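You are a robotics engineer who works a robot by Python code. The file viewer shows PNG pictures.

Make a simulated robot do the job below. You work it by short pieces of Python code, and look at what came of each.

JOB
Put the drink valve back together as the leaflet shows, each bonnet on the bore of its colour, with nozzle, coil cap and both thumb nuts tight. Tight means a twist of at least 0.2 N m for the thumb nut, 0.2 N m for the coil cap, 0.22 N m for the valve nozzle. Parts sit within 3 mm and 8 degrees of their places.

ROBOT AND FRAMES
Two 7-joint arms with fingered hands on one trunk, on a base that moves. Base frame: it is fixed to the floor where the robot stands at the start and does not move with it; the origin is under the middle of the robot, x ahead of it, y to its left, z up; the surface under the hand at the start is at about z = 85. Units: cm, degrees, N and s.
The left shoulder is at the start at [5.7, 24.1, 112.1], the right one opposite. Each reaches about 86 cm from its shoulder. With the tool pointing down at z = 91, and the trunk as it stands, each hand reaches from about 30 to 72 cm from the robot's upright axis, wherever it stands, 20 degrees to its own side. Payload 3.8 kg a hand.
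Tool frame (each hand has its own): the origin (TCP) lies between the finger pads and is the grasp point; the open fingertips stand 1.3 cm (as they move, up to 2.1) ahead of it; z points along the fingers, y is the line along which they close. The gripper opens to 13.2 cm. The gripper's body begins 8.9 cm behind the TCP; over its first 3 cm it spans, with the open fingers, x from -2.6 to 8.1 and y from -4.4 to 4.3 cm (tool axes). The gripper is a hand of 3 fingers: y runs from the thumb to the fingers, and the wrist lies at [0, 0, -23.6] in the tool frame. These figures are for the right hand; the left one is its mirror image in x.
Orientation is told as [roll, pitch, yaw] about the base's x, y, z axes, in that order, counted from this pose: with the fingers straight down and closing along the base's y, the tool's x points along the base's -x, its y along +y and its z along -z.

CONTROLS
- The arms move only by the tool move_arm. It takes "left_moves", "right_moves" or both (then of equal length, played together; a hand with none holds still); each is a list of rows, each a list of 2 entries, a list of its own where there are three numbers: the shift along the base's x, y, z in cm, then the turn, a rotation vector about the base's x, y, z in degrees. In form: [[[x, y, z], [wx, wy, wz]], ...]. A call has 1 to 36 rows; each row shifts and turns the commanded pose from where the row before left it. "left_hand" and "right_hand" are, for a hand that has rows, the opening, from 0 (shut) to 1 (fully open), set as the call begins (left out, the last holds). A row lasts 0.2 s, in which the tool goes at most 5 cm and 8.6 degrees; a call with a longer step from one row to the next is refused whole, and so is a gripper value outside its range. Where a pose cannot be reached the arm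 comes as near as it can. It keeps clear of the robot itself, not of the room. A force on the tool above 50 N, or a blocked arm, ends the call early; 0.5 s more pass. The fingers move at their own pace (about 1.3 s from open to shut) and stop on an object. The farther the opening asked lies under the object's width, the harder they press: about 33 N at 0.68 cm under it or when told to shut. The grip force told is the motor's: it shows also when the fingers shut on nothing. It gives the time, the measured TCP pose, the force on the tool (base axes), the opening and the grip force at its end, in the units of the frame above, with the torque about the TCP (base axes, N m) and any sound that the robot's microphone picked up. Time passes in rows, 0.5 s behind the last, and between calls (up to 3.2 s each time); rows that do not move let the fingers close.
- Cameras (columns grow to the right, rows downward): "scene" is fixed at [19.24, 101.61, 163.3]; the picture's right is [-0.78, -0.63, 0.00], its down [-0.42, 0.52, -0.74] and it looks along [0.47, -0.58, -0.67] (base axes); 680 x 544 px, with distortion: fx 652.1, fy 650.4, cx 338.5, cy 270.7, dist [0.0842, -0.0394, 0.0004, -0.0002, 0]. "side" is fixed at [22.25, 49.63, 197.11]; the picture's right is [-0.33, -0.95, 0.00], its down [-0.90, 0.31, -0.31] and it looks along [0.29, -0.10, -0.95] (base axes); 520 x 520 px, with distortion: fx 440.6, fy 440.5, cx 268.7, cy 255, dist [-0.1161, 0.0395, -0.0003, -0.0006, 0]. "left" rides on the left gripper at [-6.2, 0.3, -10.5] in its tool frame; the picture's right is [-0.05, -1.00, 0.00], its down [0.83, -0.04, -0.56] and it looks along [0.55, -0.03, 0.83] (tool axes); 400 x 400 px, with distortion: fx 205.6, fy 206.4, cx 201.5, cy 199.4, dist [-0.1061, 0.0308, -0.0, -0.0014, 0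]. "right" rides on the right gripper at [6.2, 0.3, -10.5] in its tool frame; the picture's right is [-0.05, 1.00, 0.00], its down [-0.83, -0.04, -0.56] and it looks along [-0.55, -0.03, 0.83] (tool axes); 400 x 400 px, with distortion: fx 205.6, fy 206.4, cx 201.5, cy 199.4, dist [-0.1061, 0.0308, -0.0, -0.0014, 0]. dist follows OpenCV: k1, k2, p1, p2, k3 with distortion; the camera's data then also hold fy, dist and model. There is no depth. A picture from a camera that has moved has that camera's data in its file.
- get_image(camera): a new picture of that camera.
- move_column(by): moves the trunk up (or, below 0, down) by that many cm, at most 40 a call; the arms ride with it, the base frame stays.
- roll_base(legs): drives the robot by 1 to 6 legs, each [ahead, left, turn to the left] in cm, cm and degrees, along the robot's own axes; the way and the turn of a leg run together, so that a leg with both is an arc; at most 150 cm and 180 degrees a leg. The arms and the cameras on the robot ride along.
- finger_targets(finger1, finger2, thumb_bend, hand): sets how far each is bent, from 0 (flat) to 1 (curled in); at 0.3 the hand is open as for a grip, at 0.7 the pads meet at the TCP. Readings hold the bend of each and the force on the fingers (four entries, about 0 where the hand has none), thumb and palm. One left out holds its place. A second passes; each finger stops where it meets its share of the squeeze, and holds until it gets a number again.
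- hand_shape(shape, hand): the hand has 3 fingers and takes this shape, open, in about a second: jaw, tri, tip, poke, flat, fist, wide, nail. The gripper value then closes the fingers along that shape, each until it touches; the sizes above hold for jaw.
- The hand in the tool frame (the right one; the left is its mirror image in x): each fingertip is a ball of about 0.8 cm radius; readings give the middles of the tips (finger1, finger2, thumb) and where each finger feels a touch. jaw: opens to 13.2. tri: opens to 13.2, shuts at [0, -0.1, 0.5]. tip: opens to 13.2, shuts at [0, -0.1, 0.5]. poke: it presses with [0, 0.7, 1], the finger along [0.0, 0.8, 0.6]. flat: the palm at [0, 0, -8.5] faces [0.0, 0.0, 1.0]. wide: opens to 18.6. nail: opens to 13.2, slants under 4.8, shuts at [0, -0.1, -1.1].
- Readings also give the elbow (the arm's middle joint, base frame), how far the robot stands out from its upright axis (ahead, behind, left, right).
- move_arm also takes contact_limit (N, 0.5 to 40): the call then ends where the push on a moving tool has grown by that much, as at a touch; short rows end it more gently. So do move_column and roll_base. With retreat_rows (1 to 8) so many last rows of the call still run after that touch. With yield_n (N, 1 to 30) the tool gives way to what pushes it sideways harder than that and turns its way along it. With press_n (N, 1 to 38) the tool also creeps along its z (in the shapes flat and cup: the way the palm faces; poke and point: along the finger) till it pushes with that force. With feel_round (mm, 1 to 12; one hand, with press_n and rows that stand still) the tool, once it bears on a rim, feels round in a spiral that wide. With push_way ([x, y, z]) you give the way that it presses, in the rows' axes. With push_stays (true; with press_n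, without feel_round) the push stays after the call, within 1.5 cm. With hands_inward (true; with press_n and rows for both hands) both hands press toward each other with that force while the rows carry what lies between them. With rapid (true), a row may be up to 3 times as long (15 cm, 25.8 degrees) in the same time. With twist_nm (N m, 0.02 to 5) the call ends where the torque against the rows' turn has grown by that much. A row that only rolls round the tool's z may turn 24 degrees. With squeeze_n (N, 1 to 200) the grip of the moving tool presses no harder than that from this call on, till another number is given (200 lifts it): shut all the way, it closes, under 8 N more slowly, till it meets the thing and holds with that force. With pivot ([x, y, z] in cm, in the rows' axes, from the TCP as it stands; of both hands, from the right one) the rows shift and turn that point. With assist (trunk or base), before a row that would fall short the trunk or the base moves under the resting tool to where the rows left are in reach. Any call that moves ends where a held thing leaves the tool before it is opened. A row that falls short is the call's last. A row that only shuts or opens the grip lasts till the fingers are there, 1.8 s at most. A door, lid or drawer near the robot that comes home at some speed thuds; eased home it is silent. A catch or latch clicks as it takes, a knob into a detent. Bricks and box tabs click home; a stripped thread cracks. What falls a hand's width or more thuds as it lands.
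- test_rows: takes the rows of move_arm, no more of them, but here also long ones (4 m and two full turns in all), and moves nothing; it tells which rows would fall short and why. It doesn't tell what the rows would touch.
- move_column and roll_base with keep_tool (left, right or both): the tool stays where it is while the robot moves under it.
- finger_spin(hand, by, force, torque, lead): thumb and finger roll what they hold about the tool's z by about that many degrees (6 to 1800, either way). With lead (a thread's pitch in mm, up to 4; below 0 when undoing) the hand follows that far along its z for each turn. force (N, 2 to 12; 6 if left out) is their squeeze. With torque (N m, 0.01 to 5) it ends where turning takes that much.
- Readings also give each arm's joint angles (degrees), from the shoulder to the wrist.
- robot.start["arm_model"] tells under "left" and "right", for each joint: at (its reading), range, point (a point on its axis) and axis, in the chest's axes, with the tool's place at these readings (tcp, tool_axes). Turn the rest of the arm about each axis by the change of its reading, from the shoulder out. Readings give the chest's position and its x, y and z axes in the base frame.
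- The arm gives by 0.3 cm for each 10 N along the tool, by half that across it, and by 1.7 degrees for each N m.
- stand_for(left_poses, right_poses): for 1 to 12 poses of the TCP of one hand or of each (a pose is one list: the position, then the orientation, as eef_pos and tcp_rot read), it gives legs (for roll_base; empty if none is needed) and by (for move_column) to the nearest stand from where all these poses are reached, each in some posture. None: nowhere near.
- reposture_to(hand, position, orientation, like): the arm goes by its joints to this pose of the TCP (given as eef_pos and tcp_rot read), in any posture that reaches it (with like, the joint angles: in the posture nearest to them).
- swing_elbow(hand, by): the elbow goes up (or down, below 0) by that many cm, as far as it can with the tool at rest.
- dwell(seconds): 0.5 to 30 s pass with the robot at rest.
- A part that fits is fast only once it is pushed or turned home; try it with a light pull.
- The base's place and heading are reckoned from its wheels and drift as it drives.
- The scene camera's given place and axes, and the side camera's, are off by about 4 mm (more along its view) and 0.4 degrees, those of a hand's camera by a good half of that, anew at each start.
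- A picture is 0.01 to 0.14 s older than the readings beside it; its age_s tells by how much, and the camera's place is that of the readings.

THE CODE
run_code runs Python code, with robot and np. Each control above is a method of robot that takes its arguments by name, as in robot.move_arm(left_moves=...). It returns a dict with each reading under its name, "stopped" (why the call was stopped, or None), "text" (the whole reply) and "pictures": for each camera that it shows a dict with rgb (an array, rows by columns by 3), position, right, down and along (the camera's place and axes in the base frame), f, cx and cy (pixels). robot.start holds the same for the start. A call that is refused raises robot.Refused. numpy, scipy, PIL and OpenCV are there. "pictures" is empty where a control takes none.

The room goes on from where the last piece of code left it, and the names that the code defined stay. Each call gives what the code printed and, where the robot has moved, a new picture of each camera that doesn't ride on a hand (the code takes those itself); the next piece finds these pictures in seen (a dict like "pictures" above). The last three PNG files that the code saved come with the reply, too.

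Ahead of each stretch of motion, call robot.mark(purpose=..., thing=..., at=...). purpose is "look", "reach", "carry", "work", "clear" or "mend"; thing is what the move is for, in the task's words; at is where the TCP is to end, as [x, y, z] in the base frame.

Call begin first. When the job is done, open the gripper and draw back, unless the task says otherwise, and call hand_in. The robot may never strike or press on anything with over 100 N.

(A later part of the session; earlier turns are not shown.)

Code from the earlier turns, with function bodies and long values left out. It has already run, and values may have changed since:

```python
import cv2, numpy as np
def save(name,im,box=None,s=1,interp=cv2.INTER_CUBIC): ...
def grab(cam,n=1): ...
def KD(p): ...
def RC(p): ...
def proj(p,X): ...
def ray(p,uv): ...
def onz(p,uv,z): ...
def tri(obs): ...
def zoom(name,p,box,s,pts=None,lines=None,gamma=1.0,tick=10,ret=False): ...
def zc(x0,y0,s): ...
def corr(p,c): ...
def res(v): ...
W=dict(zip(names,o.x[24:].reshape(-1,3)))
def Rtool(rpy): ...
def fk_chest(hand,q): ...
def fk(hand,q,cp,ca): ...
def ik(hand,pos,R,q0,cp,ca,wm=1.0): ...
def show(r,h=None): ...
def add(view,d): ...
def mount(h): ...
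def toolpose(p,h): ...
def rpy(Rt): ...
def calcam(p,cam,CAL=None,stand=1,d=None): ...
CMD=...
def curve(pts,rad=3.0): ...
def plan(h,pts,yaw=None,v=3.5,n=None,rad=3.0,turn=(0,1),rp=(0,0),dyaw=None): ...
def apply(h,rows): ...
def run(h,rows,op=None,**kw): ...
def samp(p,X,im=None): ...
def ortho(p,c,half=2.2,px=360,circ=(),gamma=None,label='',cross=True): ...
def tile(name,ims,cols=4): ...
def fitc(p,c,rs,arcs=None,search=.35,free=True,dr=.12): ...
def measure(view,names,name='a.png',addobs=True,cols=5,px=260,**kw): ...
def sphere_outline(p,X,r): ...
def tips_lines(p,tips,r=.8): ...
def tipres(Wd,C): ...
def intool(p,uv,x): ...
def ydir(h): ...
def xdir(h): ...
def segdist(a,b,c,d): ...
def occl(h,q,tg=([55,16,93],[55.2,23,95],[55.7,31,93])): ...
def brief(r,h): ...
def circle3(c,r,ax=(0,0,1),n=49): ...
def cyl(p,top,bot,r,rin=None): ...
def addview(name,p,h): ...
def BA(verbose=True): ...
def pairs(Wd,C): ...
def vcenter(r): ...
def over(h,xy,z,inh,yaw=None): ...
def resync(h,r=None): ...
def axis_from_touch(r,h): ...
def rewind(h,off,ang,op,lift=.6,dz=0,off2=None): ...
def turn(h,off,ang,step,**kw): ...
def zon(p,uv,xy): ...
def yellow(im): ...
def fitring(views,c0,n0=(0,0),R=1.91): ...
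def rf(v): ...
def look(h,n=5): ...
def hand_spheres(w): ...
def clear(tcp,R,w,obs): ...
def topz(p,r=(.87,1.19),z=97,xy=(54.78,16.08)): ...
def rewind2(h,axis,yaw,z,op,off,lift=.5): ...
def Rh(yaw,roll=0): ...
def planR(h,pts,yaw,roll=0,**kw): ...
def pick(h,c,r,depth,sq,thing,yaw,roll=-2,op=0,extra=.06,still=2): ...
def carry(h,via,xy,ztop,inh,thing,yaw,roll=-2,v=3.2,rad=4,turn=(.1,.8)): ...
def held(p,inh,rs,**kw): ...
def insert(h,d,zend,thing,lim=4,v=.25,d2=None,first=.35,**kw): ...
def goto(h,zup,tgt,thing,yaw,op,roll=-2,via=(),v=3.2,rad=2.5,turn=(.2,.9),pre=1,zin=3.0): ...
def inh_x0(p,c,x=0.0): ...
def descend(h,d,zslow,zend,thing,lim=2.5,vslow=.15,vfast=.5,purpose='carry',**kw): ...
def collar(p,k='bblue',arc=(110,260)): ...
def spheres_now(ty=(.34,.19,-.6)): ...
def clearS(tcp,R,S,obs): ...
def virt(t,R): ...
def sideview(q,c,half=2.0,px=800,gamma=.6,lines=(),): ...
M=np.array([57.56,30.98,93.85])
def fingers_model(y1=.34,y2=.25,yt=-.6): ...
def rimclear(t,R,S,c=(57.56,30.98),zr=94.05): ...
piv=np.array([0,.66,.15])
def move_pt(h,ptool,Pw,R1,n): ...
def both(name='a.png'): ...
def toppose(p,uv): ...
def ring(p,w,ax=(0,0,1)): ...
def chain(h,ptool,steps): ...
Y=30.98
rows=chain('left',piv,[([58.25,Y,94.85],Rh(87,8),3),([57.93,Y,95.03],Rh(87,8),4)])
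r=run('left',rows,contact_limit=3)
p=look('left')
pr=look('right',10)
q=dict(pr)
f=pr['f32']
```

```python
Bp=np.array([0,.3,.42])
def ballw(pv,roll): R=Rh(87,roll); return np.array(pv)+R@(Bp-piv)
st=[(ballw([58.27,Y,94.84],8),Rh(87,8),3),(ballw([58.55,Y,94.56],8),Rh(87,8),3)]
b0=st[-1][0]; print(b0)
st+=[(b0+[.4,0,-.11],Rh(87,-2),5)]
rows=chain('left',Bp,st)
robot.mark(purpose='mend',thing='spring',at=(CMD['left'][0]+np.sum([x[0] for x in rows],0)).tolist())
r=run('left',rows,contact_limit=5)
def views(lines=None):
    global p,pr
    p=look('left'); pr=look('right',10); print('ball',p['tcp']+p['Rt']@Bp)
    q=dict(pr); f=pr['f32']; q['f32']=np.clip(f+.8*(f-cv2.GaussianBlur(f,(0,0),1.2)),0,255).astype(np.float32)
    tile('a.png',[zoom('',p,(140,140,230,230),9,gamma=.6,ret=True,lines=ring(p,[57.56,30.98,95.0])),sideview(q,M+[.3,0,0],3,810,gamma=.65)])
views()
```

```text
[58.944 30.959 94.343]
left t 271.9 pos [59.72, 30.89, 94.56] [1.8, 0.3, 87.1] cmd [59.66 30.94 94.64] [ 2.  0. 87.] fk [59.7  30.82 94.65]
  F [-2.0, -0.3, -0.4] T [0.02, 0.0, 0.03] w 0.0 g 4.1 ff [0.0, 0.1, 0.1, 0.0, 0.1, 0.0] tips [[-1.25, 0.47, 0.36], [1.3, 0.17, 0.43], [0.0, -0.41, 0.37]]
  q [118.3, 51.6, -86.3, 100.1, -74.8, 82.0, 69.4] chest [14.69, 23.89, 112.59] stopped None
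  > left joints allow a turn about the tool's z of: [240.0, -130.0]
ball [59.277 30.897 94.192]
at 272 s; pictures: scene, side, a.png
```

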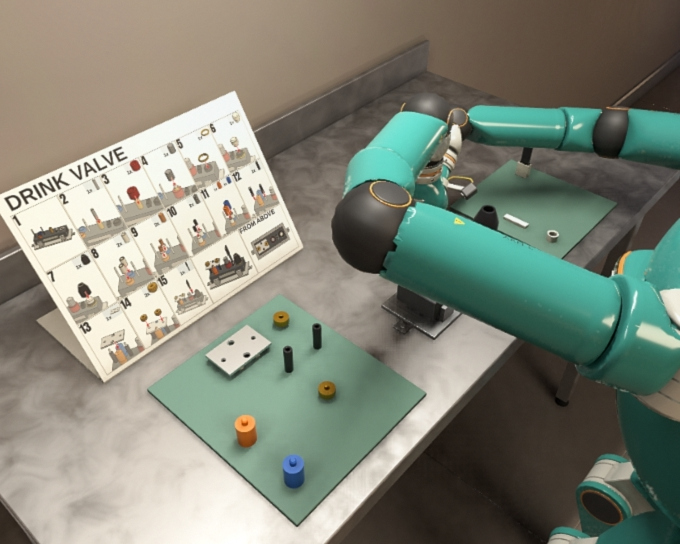

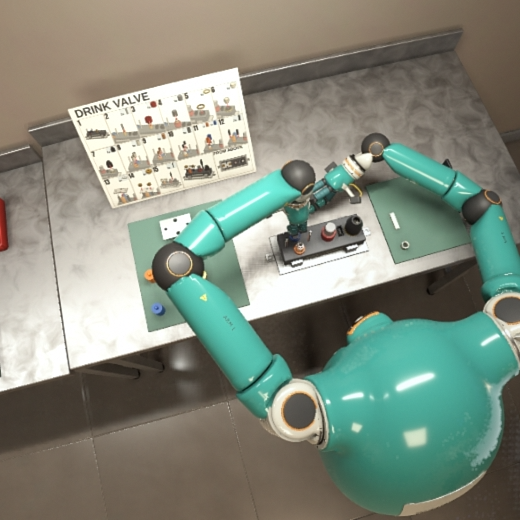

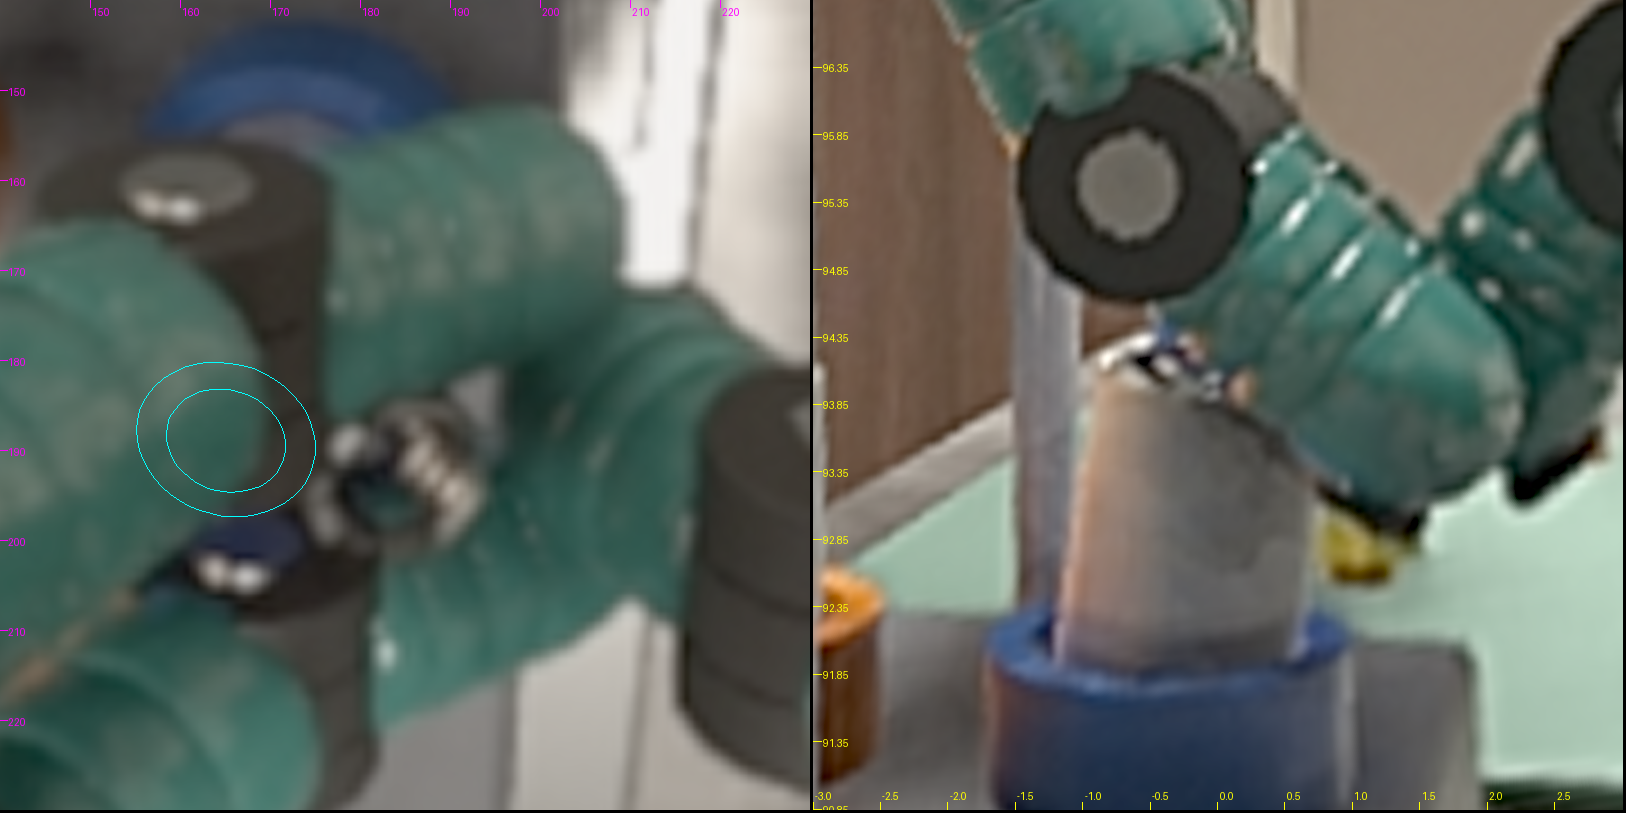

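```python
i,w=toppose(p,[184.5,193])
Cp=np.array([0,1.1,-.38]); c0=CMD['left'][0]+CMD['left'][1]@Cp; print(c0)
rows=chain('left',Cp,[(c0+[.75,0.03,-.04],Rh(87,-10),7)])
robot.mark(purpose='mend',thing='spring',at=(CMD['left'][0]+np.sum([x[0] for x in rows],0)).tolist())
r=run('left',rows,contact_limit=5)
views()
```

```text
top in tool [ 0.    0.94 -0.67] world [58.67 30.93 95.3 ]
[58.502 30.941 95.014]
left t 273.8 pos [60.16, 30.94, 94.35] [9.7, -0.3, 87.1] cmd [60.27 30.92 94.41] [10.  0. 87.] fk [60.28 30.86 94.34]
  F [-2.6, 0.0, 0.5] T [0.0, -0.03, 0.0] w 0.0 g 3.8 ff [4.2, 2.8, 0.0, 0.0, 0.1, 0.0] tips [[-1.2, 0.47, 0.5], [1.2, 0.31, 0.46], [0.0, -0.41, 0.37]]
  q [116.8, 47.7, -85.9, 89.7, -68.5, 87.7, 62.3] chest [14.64, 23.89, 112.51] stopped None
  > left_touch: [[-0.63, 1.42, -0.41], [0.55, 1.77, -0.81], -]
  > left joints allow a turn about the tool's z of: [230.0, -140.0]
ball [59.789 30.933 94.003]
at 274 s; pictures: scene, side, a.png
```

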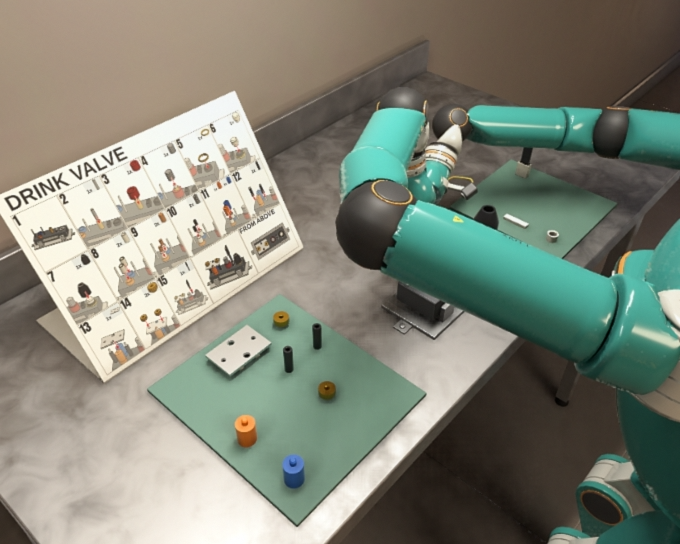

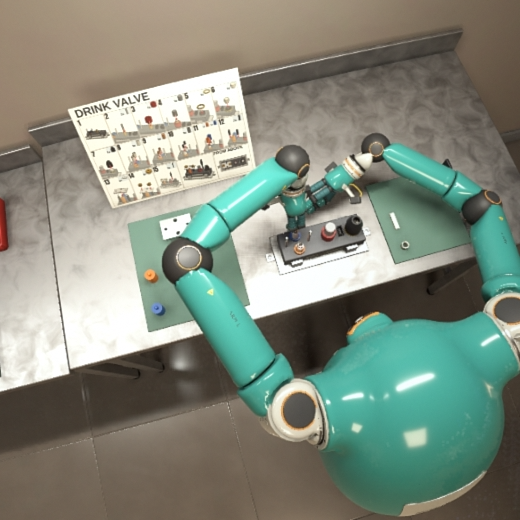

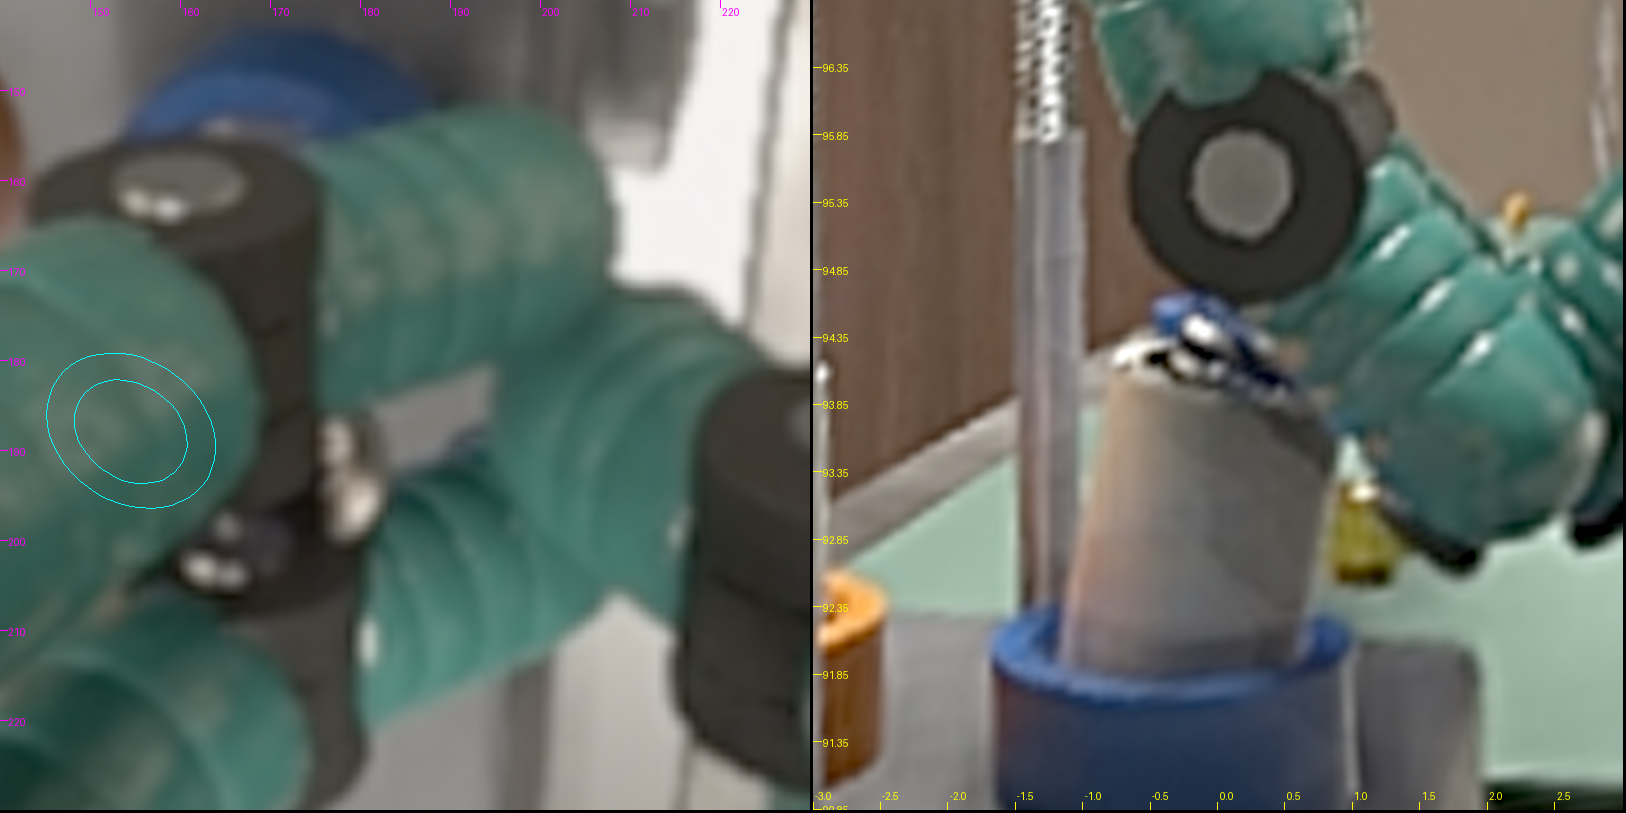

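```python
rows=[[[.7/7,0,.125/7],[0,0,0]]]*7
robot.mark(purpose='mend',thing='spring',at=(CMD['left'][0]+np.sum([x[0] for x in rows],0)).tolist())
r=run('left',rows,contact_limit=5)
views()
```

```text
left t 275.5 pos [61.09, 31.13, 94.41] [9.7, -0.3, 87.2] cmd [60.85 30.91 94.49] [ 9.7 -0.3 87. ] fk [61.15 30.92 94.41]
  F [-0.4, 0.8, 1.1] T [0.05, -0.01, -0.03] w 0.0 g 4.3 ff [0.1, 0.1, 0.1, 0.0, 0.1, 0.0] tips [[-1.2, 0.47, 0.5], [1.22, 0.3, 0.34], [0.0, -0.41, 0.37]]
  q [116.8, 47.1, -85.9, 87.6, -68.6, 88.2, 61.0] chest [14.69, 23.89, 112.5] stopped None
  > left joints allow a turn about the tool's z of: [230.0, -140.0]
ball [60.633 31.049 94.061]
at 276 s; pictures: scene, side, a.png
```

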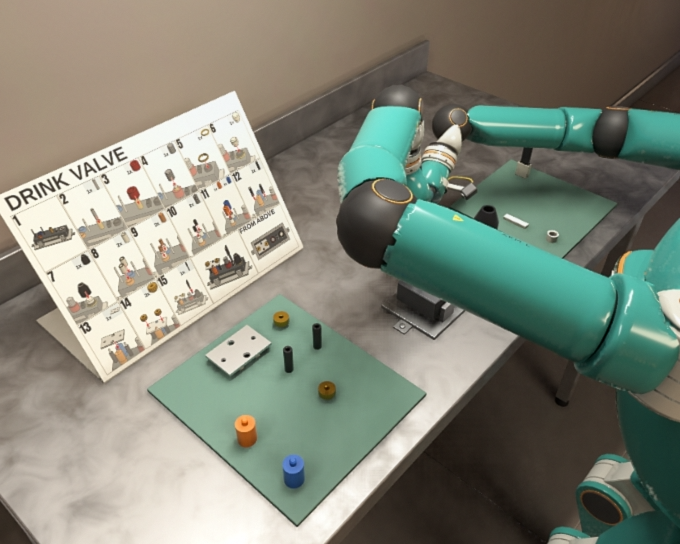

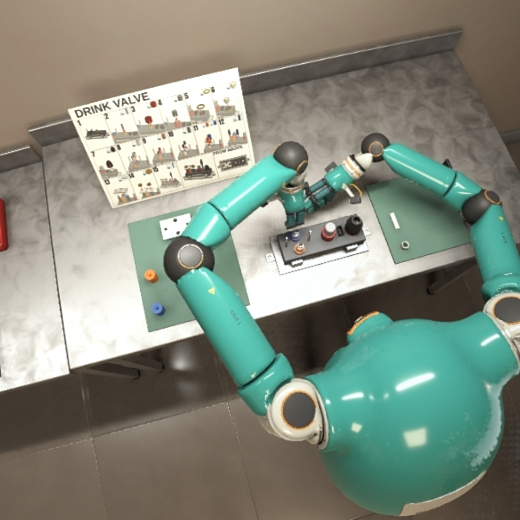

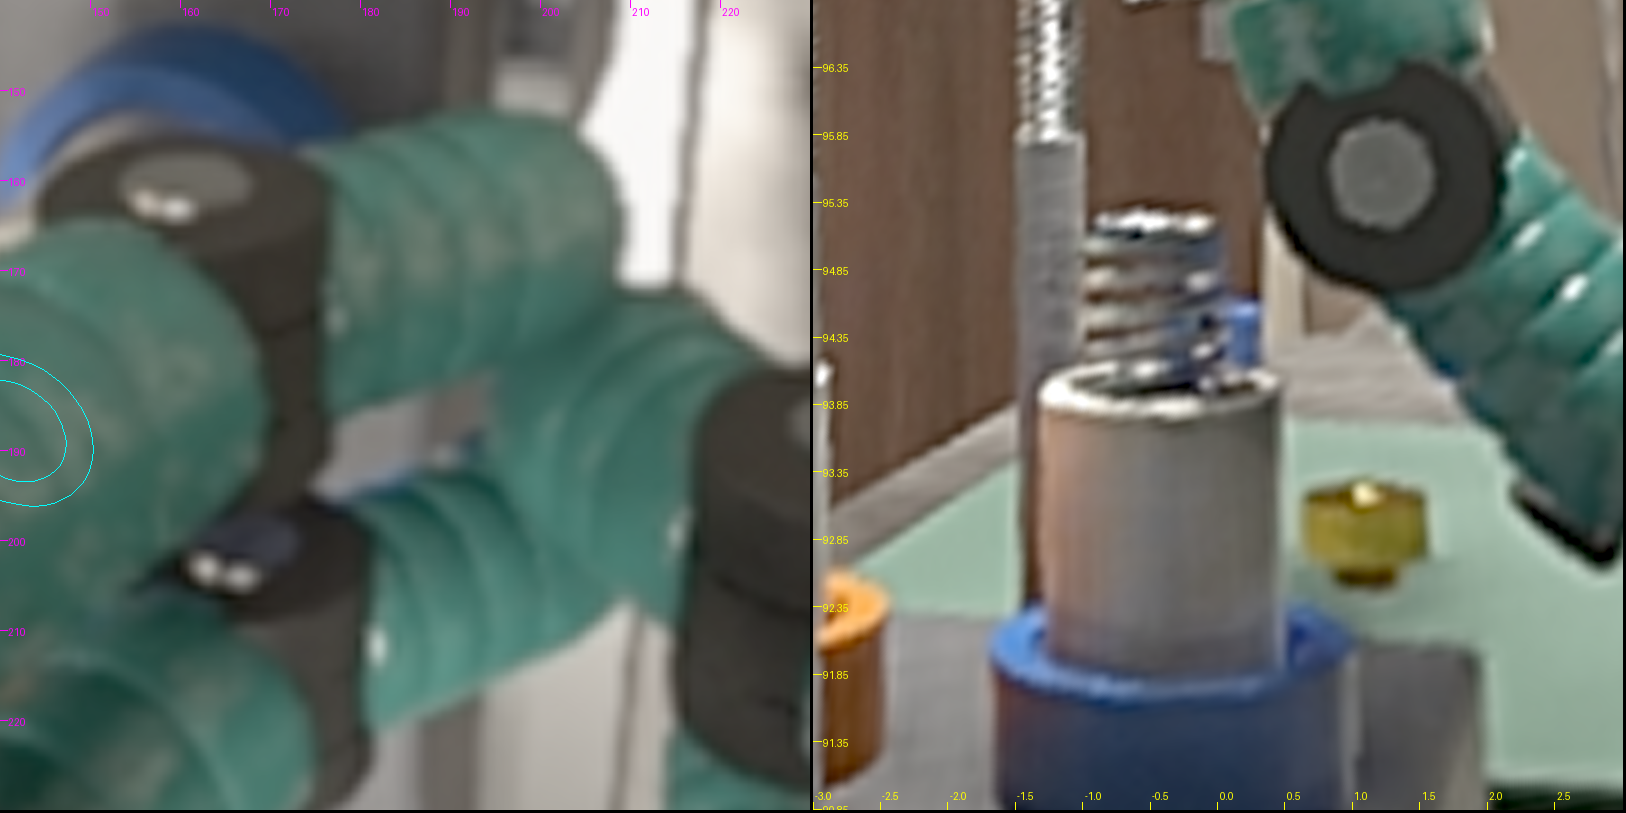

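```python
def hand_full(w):
    S=hand_spheres(w); ex=[]
    for k,(x,wd) in enumerate([(1.17,.4),(-1.17,.4),(0,.45)]):
        tip=S[k*27]; j=S[k*27+8]; d=(tip-j)[1:3]; d/=np.linalg.norm(d); n=np.array([d[1],-d[0]])*(1 if k<2 else -1)
        for s in(-.2,.15,.5):
            for dx in(-wd,0,wd): ex.append([x+dx,*(tip[1:3]+n*(tip[3]+.02)+d*s),.06])
    return np.vstack([S,ex])
print(hand_full(0)[81:90].round(2)[1::3],hand_full(0)[-9:].round(2)[1::3])
BO=np.array([53.83,31.15]); BB=np.array([57.54,30.96])
ST={'studL':(55.858,34.12,.3,97.45),'studR':(55.535,28.10,.3,97.45)}
def minlift(c,r,ztop,depth,yaw,roll,w,obs,m=.15,dw=.5):
    R=Rh(yaw,roll)
    for lift in np.arange(0,5,.05):
        t=np.r_[c,ztop+lift-depth]-R@[0,vcenter(r),.45]
        ok=all(min(clearS(t+[0,0,u],R,hand_full(x),obs).values())>m for x in(w,w+dw) for u in(0,.7,1.5,3))
        if ok: return round(lift,2)
    return None
for name,c,obs in[('orange first',BO,{**ST,'sl':(*BB,.91,93.95),'sp':(*BB,.56,95.05)}),('blue first',BB,{**ST,'sl':(*BO,.91,93.95),'sp':(*BO,.56,95.05)}),
                  ('blue second',BB,{**ST,'b':(*BO,1.38,95.55),'n':(*BO,.5,96.35)}),('orange second',BO,{**ST,'b':(*BB,1.38,95.55),'n':(*BB,.5,96.35)})]:
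    print(name,[(y,minlift(c,1.38,95.55,.45,y,-2,2.35,obs)) for y in(56.8,71.8,86.8,101.8,116.8,-93.2)])
```

```text
[[1.17 1.41 0.89 0.06]
 [1.17 1.17 1.14 0.06]
 [1.17 0.92 1.38 0.06]] [[ 0.   -1.66  0.68  0.06]
 [ 0.   -1.49  0.99  0.06]
 [ 0.   -1.31  1.29  0.06]]
orange first [(56.8, np.float64(0.0)), (71.8, np.float64(1.05)), (86.8, np.float64(1.1)), (101.8, np.float64(1.05)), (116.8, np.float64(0.0)), (-93.2, np.float64(0.0))]
blue first [(56.8, np.float64(2.9)), (71.8, np.float64(0.2)), (86.8, np.float64(0.0)), (101.8, np.float64(2.05)), (116.8, np.float64(2.9)), (-93.2, np.float64(1.1))]
blue second [(56.8, np.float64(2.9)), (71.8, np.float64(1.55)), (86.8, np.float64(1.3)), (101.8, np.float64(2.05)), (116.8, np.float64(2.9)), (-93.2, np.float64(2.4))]
orange second [(56.8, np.float64(1.6)), (71.8, np.float64(2.3)), (86.8, np.float64(2.4)), (101.8, np.float64(2.35)), (116.8, np.float64(1.6)), (-93.2, np.float64(1.3))]
at 276 s; pictures: none, as the robot has not moved
```

```python
R=Rh(56.8,-2); tgt=np.r_[W['orange'][:2],92.6]-R@[0,.2,0]
robot.mark(purpose='reach',thing='orange bonnet',at=tgt.tolist())
rows=[[[.6,0,1.3],[0,0,0]]]; sv=CMD['left'][0].copy(); CMD['left'][0]=sv+[.6,0,1.3]
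rows+=planR('left',[[61.8,31.2,101.5],[61.5,42,101],tgt+[0,-2,4],tgt],56.8,-2,v=3.4,rad=3,turn=(.25,.85)); CMD['left'][0]=sv
print(robot.test_rows(left_moves=rows)['text'][:60])
r=run('left',rows,op=3.9)
p=look('left'); sc=calcam(grab('scene',6),'scene'); pr=look('right',6)
c,rs=fitc(p,W['orange'],[1.3],search=.25); print(c,rs)
cb,rb=fitc(p,np.r_[c[:2],85.9],[1.37],arcs=[(110,250)],search=.2); print(cb,rb)
u=proj(sc,[[55.7,31,93]])[0]
tile('a.png',[zoom('',p,(150,115,250,215),7,gamma=.7,ret=True,lines=cyl(p,c,85.9,1.38)),zoom('',sc,(u[0]-40,u[1]-40,u[0]+40,u[1]+40),8,gamma=.8,ret=True)])
```

```text
every row is in reach
left fingertips at the last pose, as n
left t 279.5 pos [60.9, 69.21, 92.57] [2.1, 0.1, 56.8] cmd [60.81 69.28 92.59] [ 2.   0.  56.8] fk [60.92 69.16 92.72]
  F [0.3, 0.0, 0.1] T [-0.01, 0.0, -0.04] w 3.8 g 0.1 ff [0.1, 0.0, 0.0, 0.1, 0.0, 0.0] tips [[-1.24, 2.67, 0.52], [1.25, 2.76, 0.47], [-0.01, -2.73, 0.4]]
  q [97.9, 93.1, -81.9, 91.5, -77.9, 83.4, -13.2] chest [14.59, 23.92, 112.88] stopped None
  > left joints allow a turn about the tool's z of: [160.0, -180.0]
[60.635 69.357 89.335] [1.369]
[60.7   69.443 85.9  ] [1.287]
at 279 s; pictures: scene, side, a.png
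```

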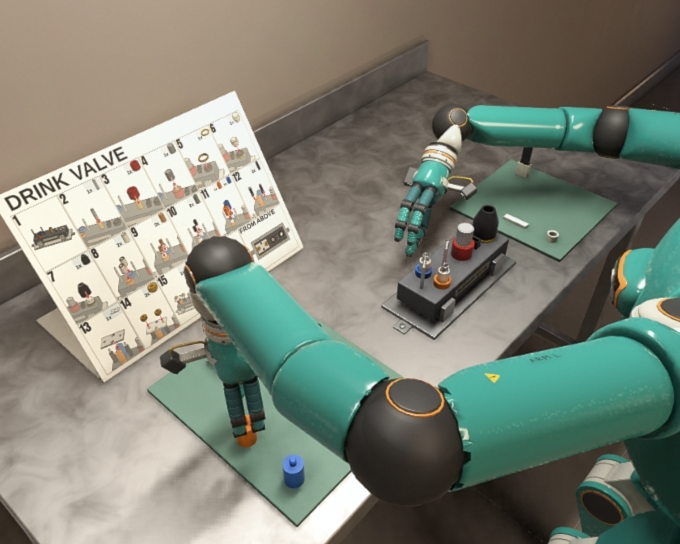

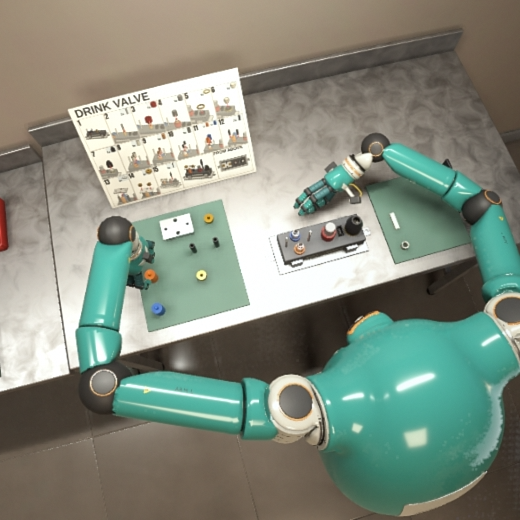

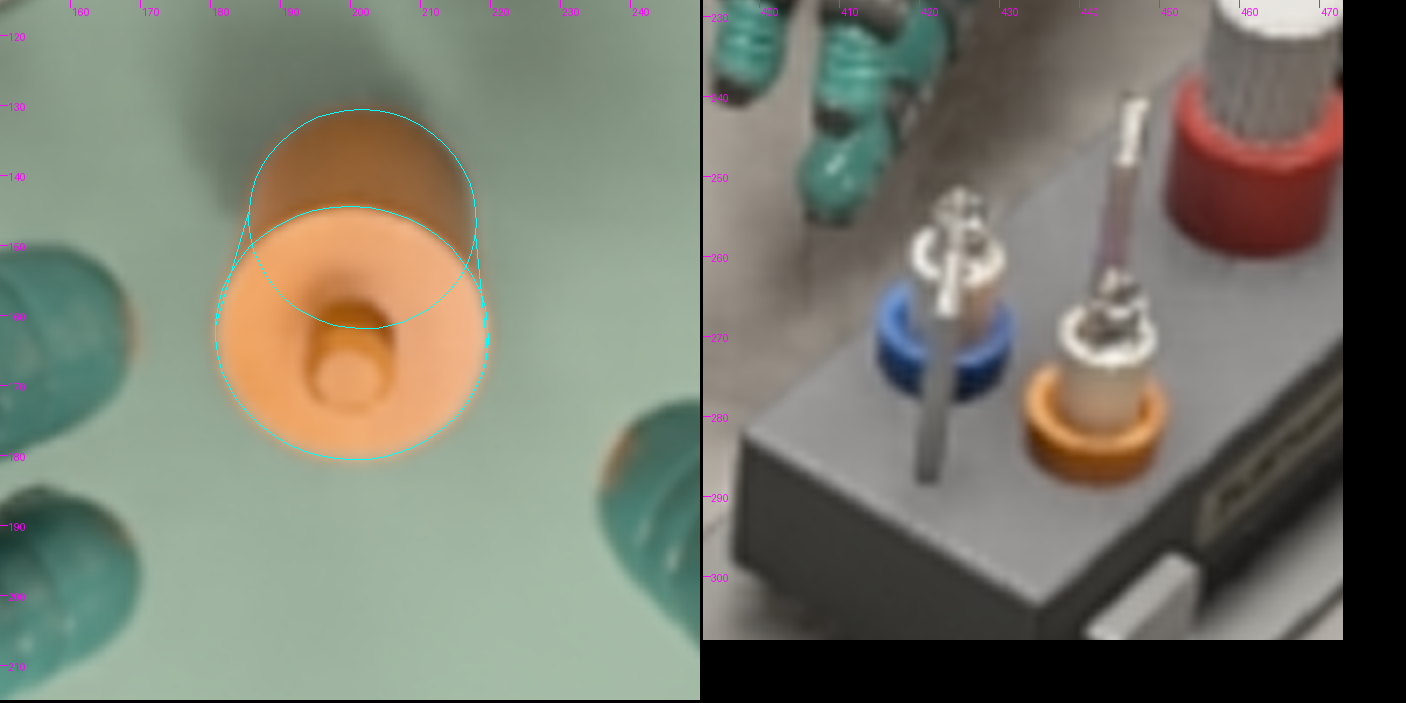

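```python
r=pick('left',c,1.38,.55,6,'orange bonnet',56.8,roll=-2,extra=.0,still=3)
p=look('left'); c,inh=held(p,p['Rt'].T@(c-p['tcp']),[1.37],search=.25); print(axis_from_touch(r,'left')); zpick=p['tcp'][2]
tile('a.png',[zoom('',p,(150,125,250,225),7,gamma=.7,ret=True,lines=cyl(p,c,85.87,1.38))])
```

```text
left t 280.8 pos [60.85, 69.18, 89.3] [1.9, -0.4, 56.9] cmd [60.8  69.25 89.23] [ 2.   0.  56.8] fk [60.88 69.21 89.3 ]
  F [0.0, -0.2, 0.3] T [-0.01, 0.0, -0.03] w 3.8 g 0.0 ff [0.0, 0.0, 0.1, 0.0, 0.0, 0.1] tips [[-1.24, 2.67, 0.52], [1.25, 2.76, 0.47], [-0.01, -2.73, 0.4]]
  q [98.1, 92.6, -87.0, 92.4, -78.7, 77.8, -12.6] chest [14.63, 23.88, 112.61] stopped None
  > left joints allow a turn about the tool's z of: [160.0, -180.0]
left t 282.4 pos [60.84, 69.16, 89.27] [1.9, -0.2, 56.7] cmd [60.8  69.25 89.23] [ 2.   0.  56.8] fk [60.86 69.16 89.29]
  F [-0.3, 0.3, 0.3] T [0.01, 0.01, -0.01] w 1.9 g 6.5 ff [2.7, 3.1, 0.1, 0.1, 5.6, 0.0] tips [[-1.17, 1.85, 0.5], [1.19, 1.71, 0.44], [-0.04, -1.79, 0.39]]
  q [98.1, 92.6, -87.0, 92.5, -78.7, 77.8, -12.6] chest [14.64, 23.88, 112.61] stopped None
  > left_mean force: [-0.14, 0.06, 0.16]
  > left_touch: [[-0.89, 1.18, 0.54], [0.84, 1.06, 0.52], [0.0, -1.11, 0.35]]
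  > right_mean force: [-0.06, -0.07, 0.14]
  > left joints allow a turn about the tool's z of: [160.0, -180.0]
held top [60.7  69.22 89.33] [1.38] in hand [ 0.06  0.12 -0.06]
[-0.091  0.173]
at 282 s; pictures: scene, side, a.png
```

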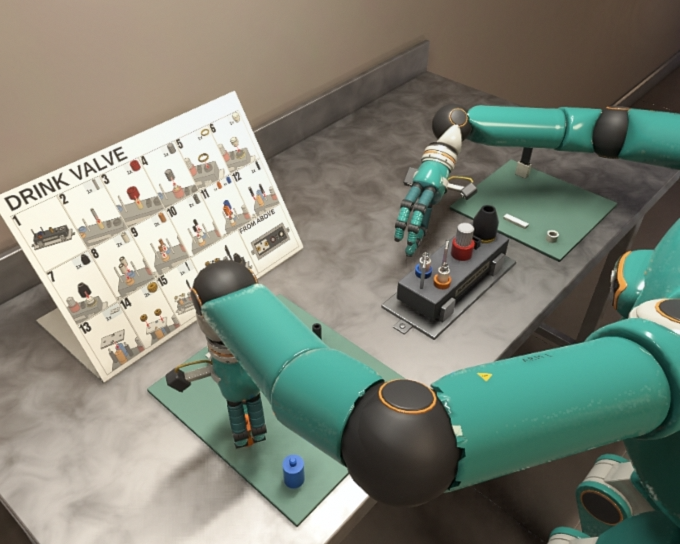

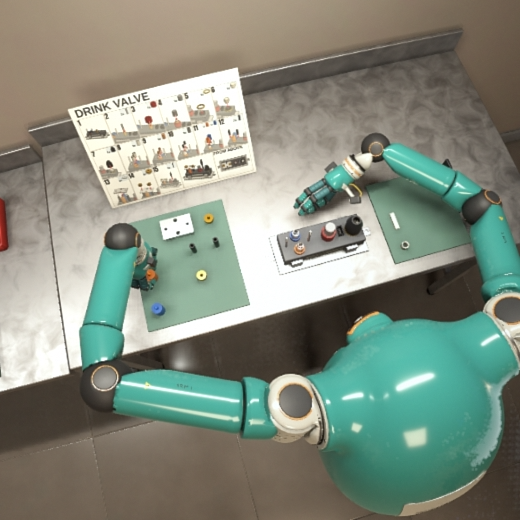

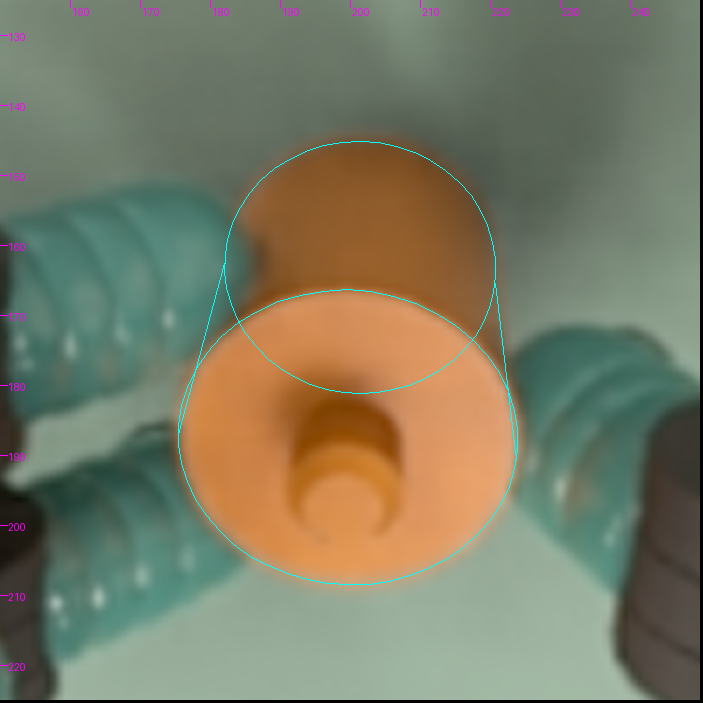

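```python
r=carry('left',[96,[54.5,41,102],102],BO,101.7,inh,'orange bonnet',56.8,roll=-2,rad=4)
p=look('left'); pr=look('right',8)
c,inh=held(p,inh,[1.38],search=.2)
cb,rb=fitc(p,c-[0,0,3.46],[1.38],arcs=[(115,245)],search=.25,free=False); print('bottom',cb,cb-c)
ct,rt=fitc(p,np.r_[BO,93.85],[.9],arcs=[(110,250)],search=.2,free=False); print('sleeve o',ct)
co,_=fitc(p,W['borange'],[.96,1.37],arcs=[(130,230),(110,250)],search=.25,free=False); print('collar o',co)
cbl,_=fitc(p,W['bblue'],[.96,1.37],arcs=[(130,230),(90,270)],search=.25,free=False); print('collar b',cbl)
tile('a.png',[zoom('',p,(150,105,270,225),7,gamma=.7,ret=True,lines=cyl(p,c,cb,1.38)+[proj(p,circle3(ct,.9)),proj(p,circle3(co,1.37)),proj(p,circle3(cbl,1.37))]),zoom('',p,(150,105,270,225),7,gamma=.7,ret=True)])
```

```text
left t 286.1 pos [54.05, 31.11, 101.69] [2.3, 0.2, 56.8] cmd [ 53.96  31.13 101.63] [ 2.   0.  56.8] fk [ 53.91  31.11 101.63]
  F [0.5, 0.7, 0.1] T [-0.03, -0.01, 0.02] w 1.88 g 6.2 ff [2.6, 2.9, 0.0, 0.1, 5.5, 0.1] tips [[-1.24, 1.79, 0.46], [1.15, 1.56, 0.49], [-0.04, -1.79, 0.39]]
  q [123.9, 55.7, -79.3, 109.2, -68.0, 89.9, 47.2] chest [14.63, 23.89, 112.44] stopped None
  > left_touch: [[-0.93, 1.23, 0.49], [0.81, 1.06, 0.49], [0.12, -1.18, 0.45]]
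  > left joints allow a turn about the tool's z of: [220.0, -130.0]
held top [ 53.82  31.15 101.76] [1.38] in hand [ 0.05  0.1  -0.06]
bottom [53.794 31.107 98.303] [-0.027 -0.047 -3.46 ]
sleeve o [53.758 31.151 93.85 ]
collar o [53.819 31.164 92.057]
collar b [57.471 31.096 92.054]
at 286 s; pictures: scene, side, a.png
```

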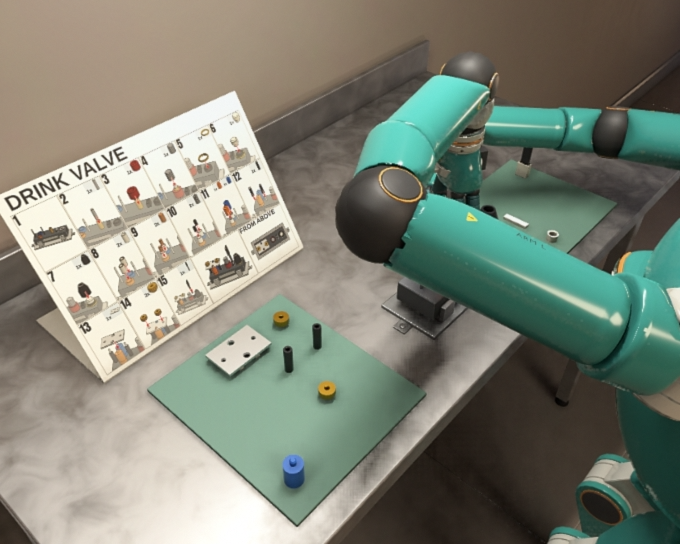

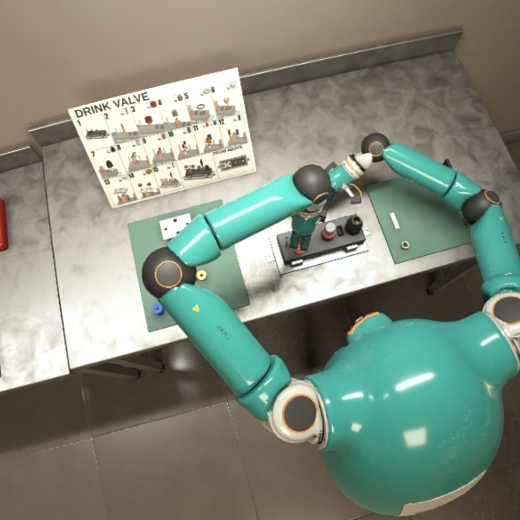

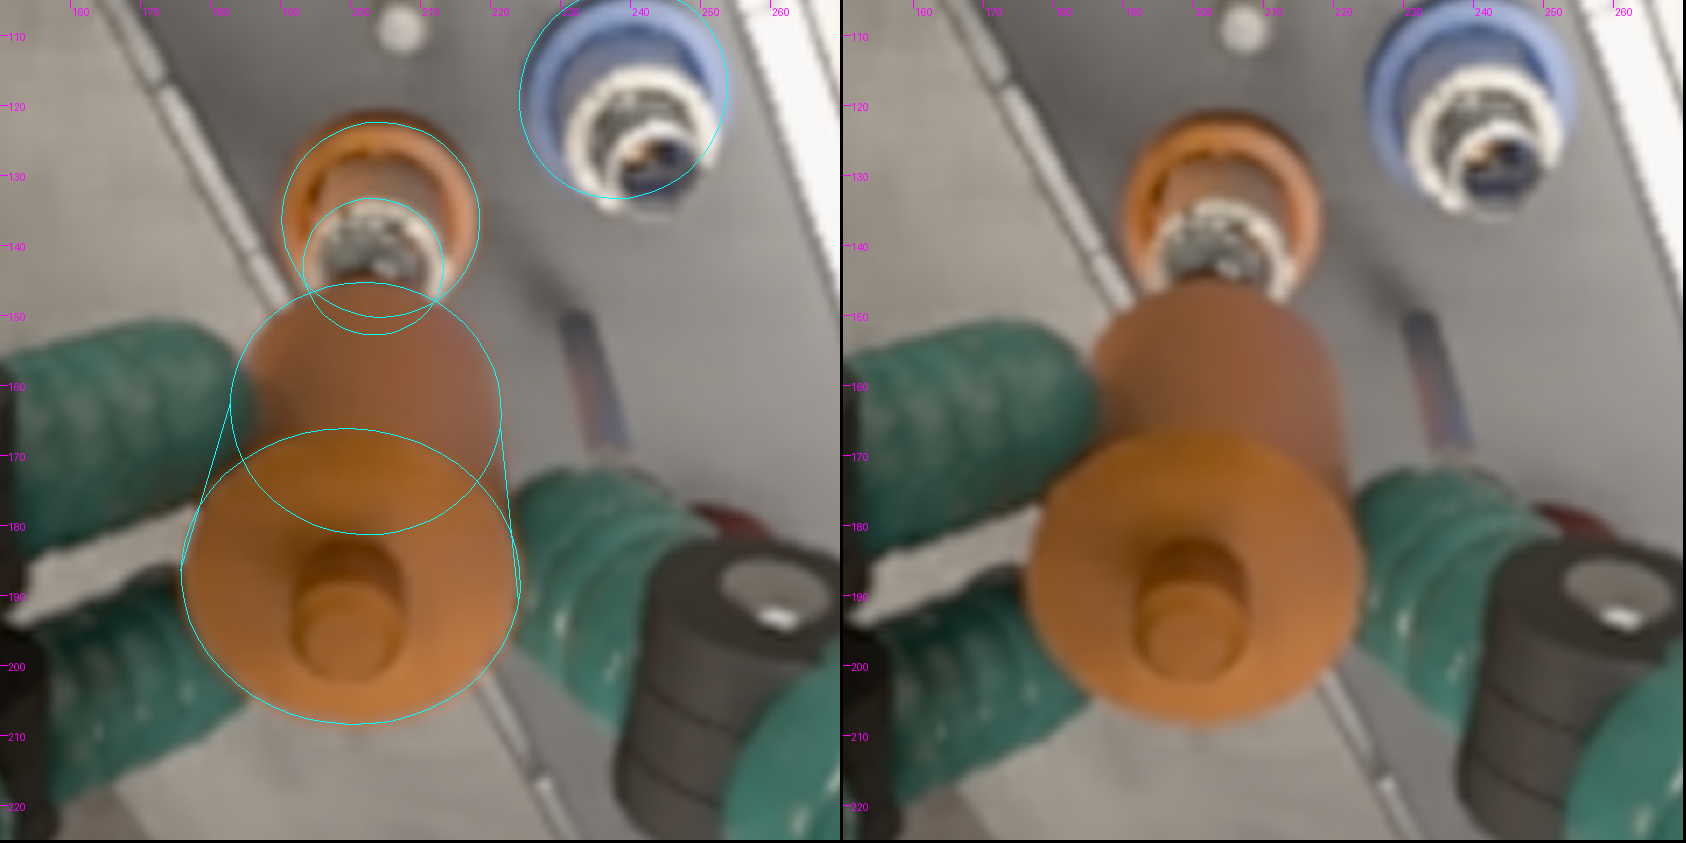

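```python
r=descend('left',(-.015,.035),97.8,95.2,'orange bonnet',lim=4,vslow=.22)
p=look('left'); pr=look('right',8); c,i2=held(p,inh,[1.38],search=.25); print(p['tcp'])
tile('a.png',[zoom('',p,(150,105,270,225),6,gamma=.7,ret=True),sideview(pr,[55.2,31,94],3.6,720,gamma=.65)])
```

```text
left t 290.8 pos [54.09, 31.06, 95.47] [2.2, 0.3, 56.8] cmd [53.91 31.17 95.2 ] [ 2.4  0.3 56.9] fk [53.95 31.05 95.4 ]
  F [-0.9, 0.0, 1.0] T [0.01, 0.01, 0.01] w 1.89 g 6.2 ff [3.6, 2.8, 0.0, 0.0, 6.0, 0.0] tips [[-1.24, 1.79, 0.46], [1.29, 1.6, 0.59], [-0.06, -1.9, 0.41]]
  q [117.9, 54.3, -82.2, 112.1, -75.0, 84.5, 49.1] chest [14.62, 23.89, 112.44] stopped stopped in row 20 (left hand): the force on the tool changed by as much as was asked; the commanded pose now lies on the row's line, as far along as the tool got
  > left_touch: [[-0.85, 1.15, 0.49], [0.79, 1.12, 0.55], [0.06, -1.25, 0.42]]
  > left joints allow a turn about the tool's z of: [220.0, -160.0]
  > stopped in row 20 (left hand): the force on the tool changed by as much as was asked; the commanded pose now lies on the row's line, as far along as the tool got
held top [53.89 31.06 95.54] [1.38] in hand [ 0.08  0.07 -0.07]
[53.993 31.091 95.467]
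at 291 s; pictures: scene, side, a.png
```

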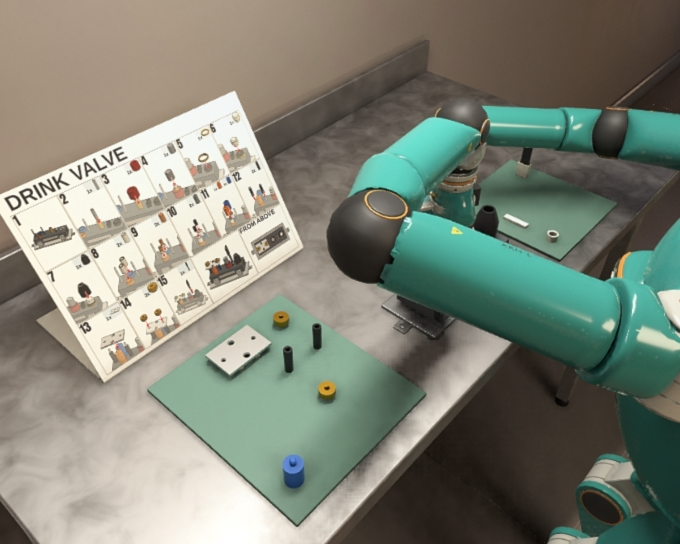

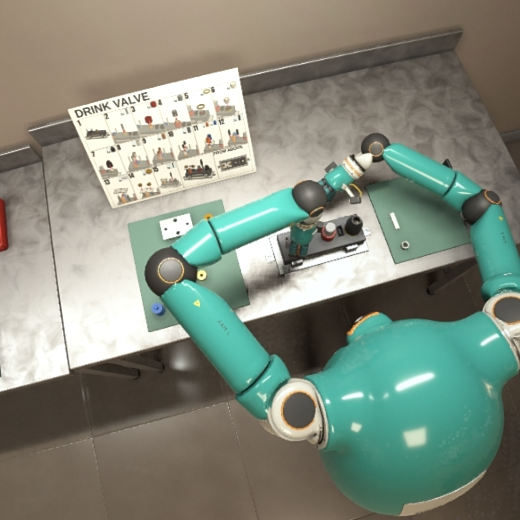

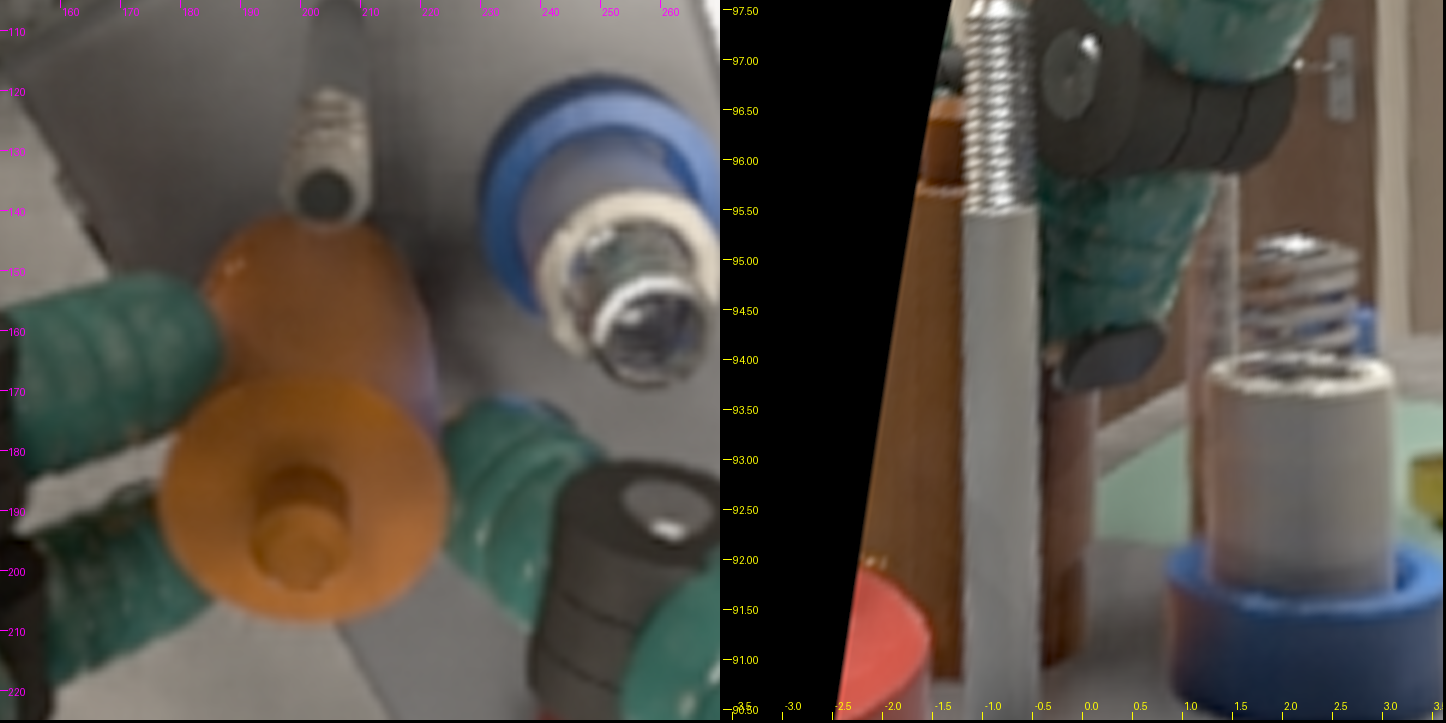

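```python
obs={**ST,'sl':(*BB,.91,93.95),'sp':(*BB,.56,95.1)}
ok=True
for w in(2.4,3.2,3.9):
    d=[clearS(CMD['left'][0]+[0,0,u],CMD['left'][1],hand_full(w),obs) for u in(0,1,2,3)]; m={k:min(x[k] for x in d) for k in obs}; print(w,m); ok&=min(m.values())>.15
assert ok
R=Rh(86.8,-2)
r=goto('left',101.5,np.r_[W['blue'][:2],92.6]-R@[0,.17,0],'blue bonnet',86.8,3.9,roll=-2,via=[[53.5,42,101]],zin=4,pre=1,turn=(.3,.85),v=3.4)
p=look('left'); sc=calcam(grab('scene',6),'scene'); pr=look('right',6)
c,rs=fitc(p,W['blue'],[1.37],search=.25); print(c,rs)
u=proj(sc,[[55.7,31,93]])[0]
tile('a.png',[zoom('',p,(150,115,250,215),6,gamma=.7,ret=True,lines=cyl(p,c,85.9,1.38)),zoom('',sc,(u[0]-40,u[1]-40,u[0]+40,u[1]+40),7.5,gamma=.8,ret=True),sideview(pr,[55.2,31,94],3.6,600,gamma=.65)])
```

```text
2.4 {'studL': 2.02, 'studR': 0.4, 'sl': 0.53, 'sp': 0.6}
3.2 {'studL': 2.27, 'studR': 0.44, 'sl': 0.45, 'sp': 0.43}
3.9 {'studL': 2.55, 'studR': 0.48, 'sl': 0.45, 'sp': 0.4}
left t 295.4 pos [51.76, 69.8, 92.34] [2.0, 0.0, 86.6] cmd [51.77 69.87 92.59] [ 2.   0.  86.8] fk [51.74 69.86 92.46]
  F [0.0, -0.8, 0.5] T [-0.01, -0.03, -0.03] w 3.82 g 0.1 ff [0.1, 0.1, 0.0, 0.0, 0.0, 0.0] tips [[-1.22, 2.71, 0.55], [1.11, 2.72, 0.52], [-0.02, -2.95, 0.38]]
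  q [101.3, 109.7, -87.5, 111.0, -76.3, 79.6, 18.9] chest [14.82, 23.94, 112.27] stopped None
  > left joints allow a turn about the tool's z of: [190.0, -150.0]
[51.671 69.885 89.334] [1.348]
at 295 s; pictures: scene, side, a.png
```

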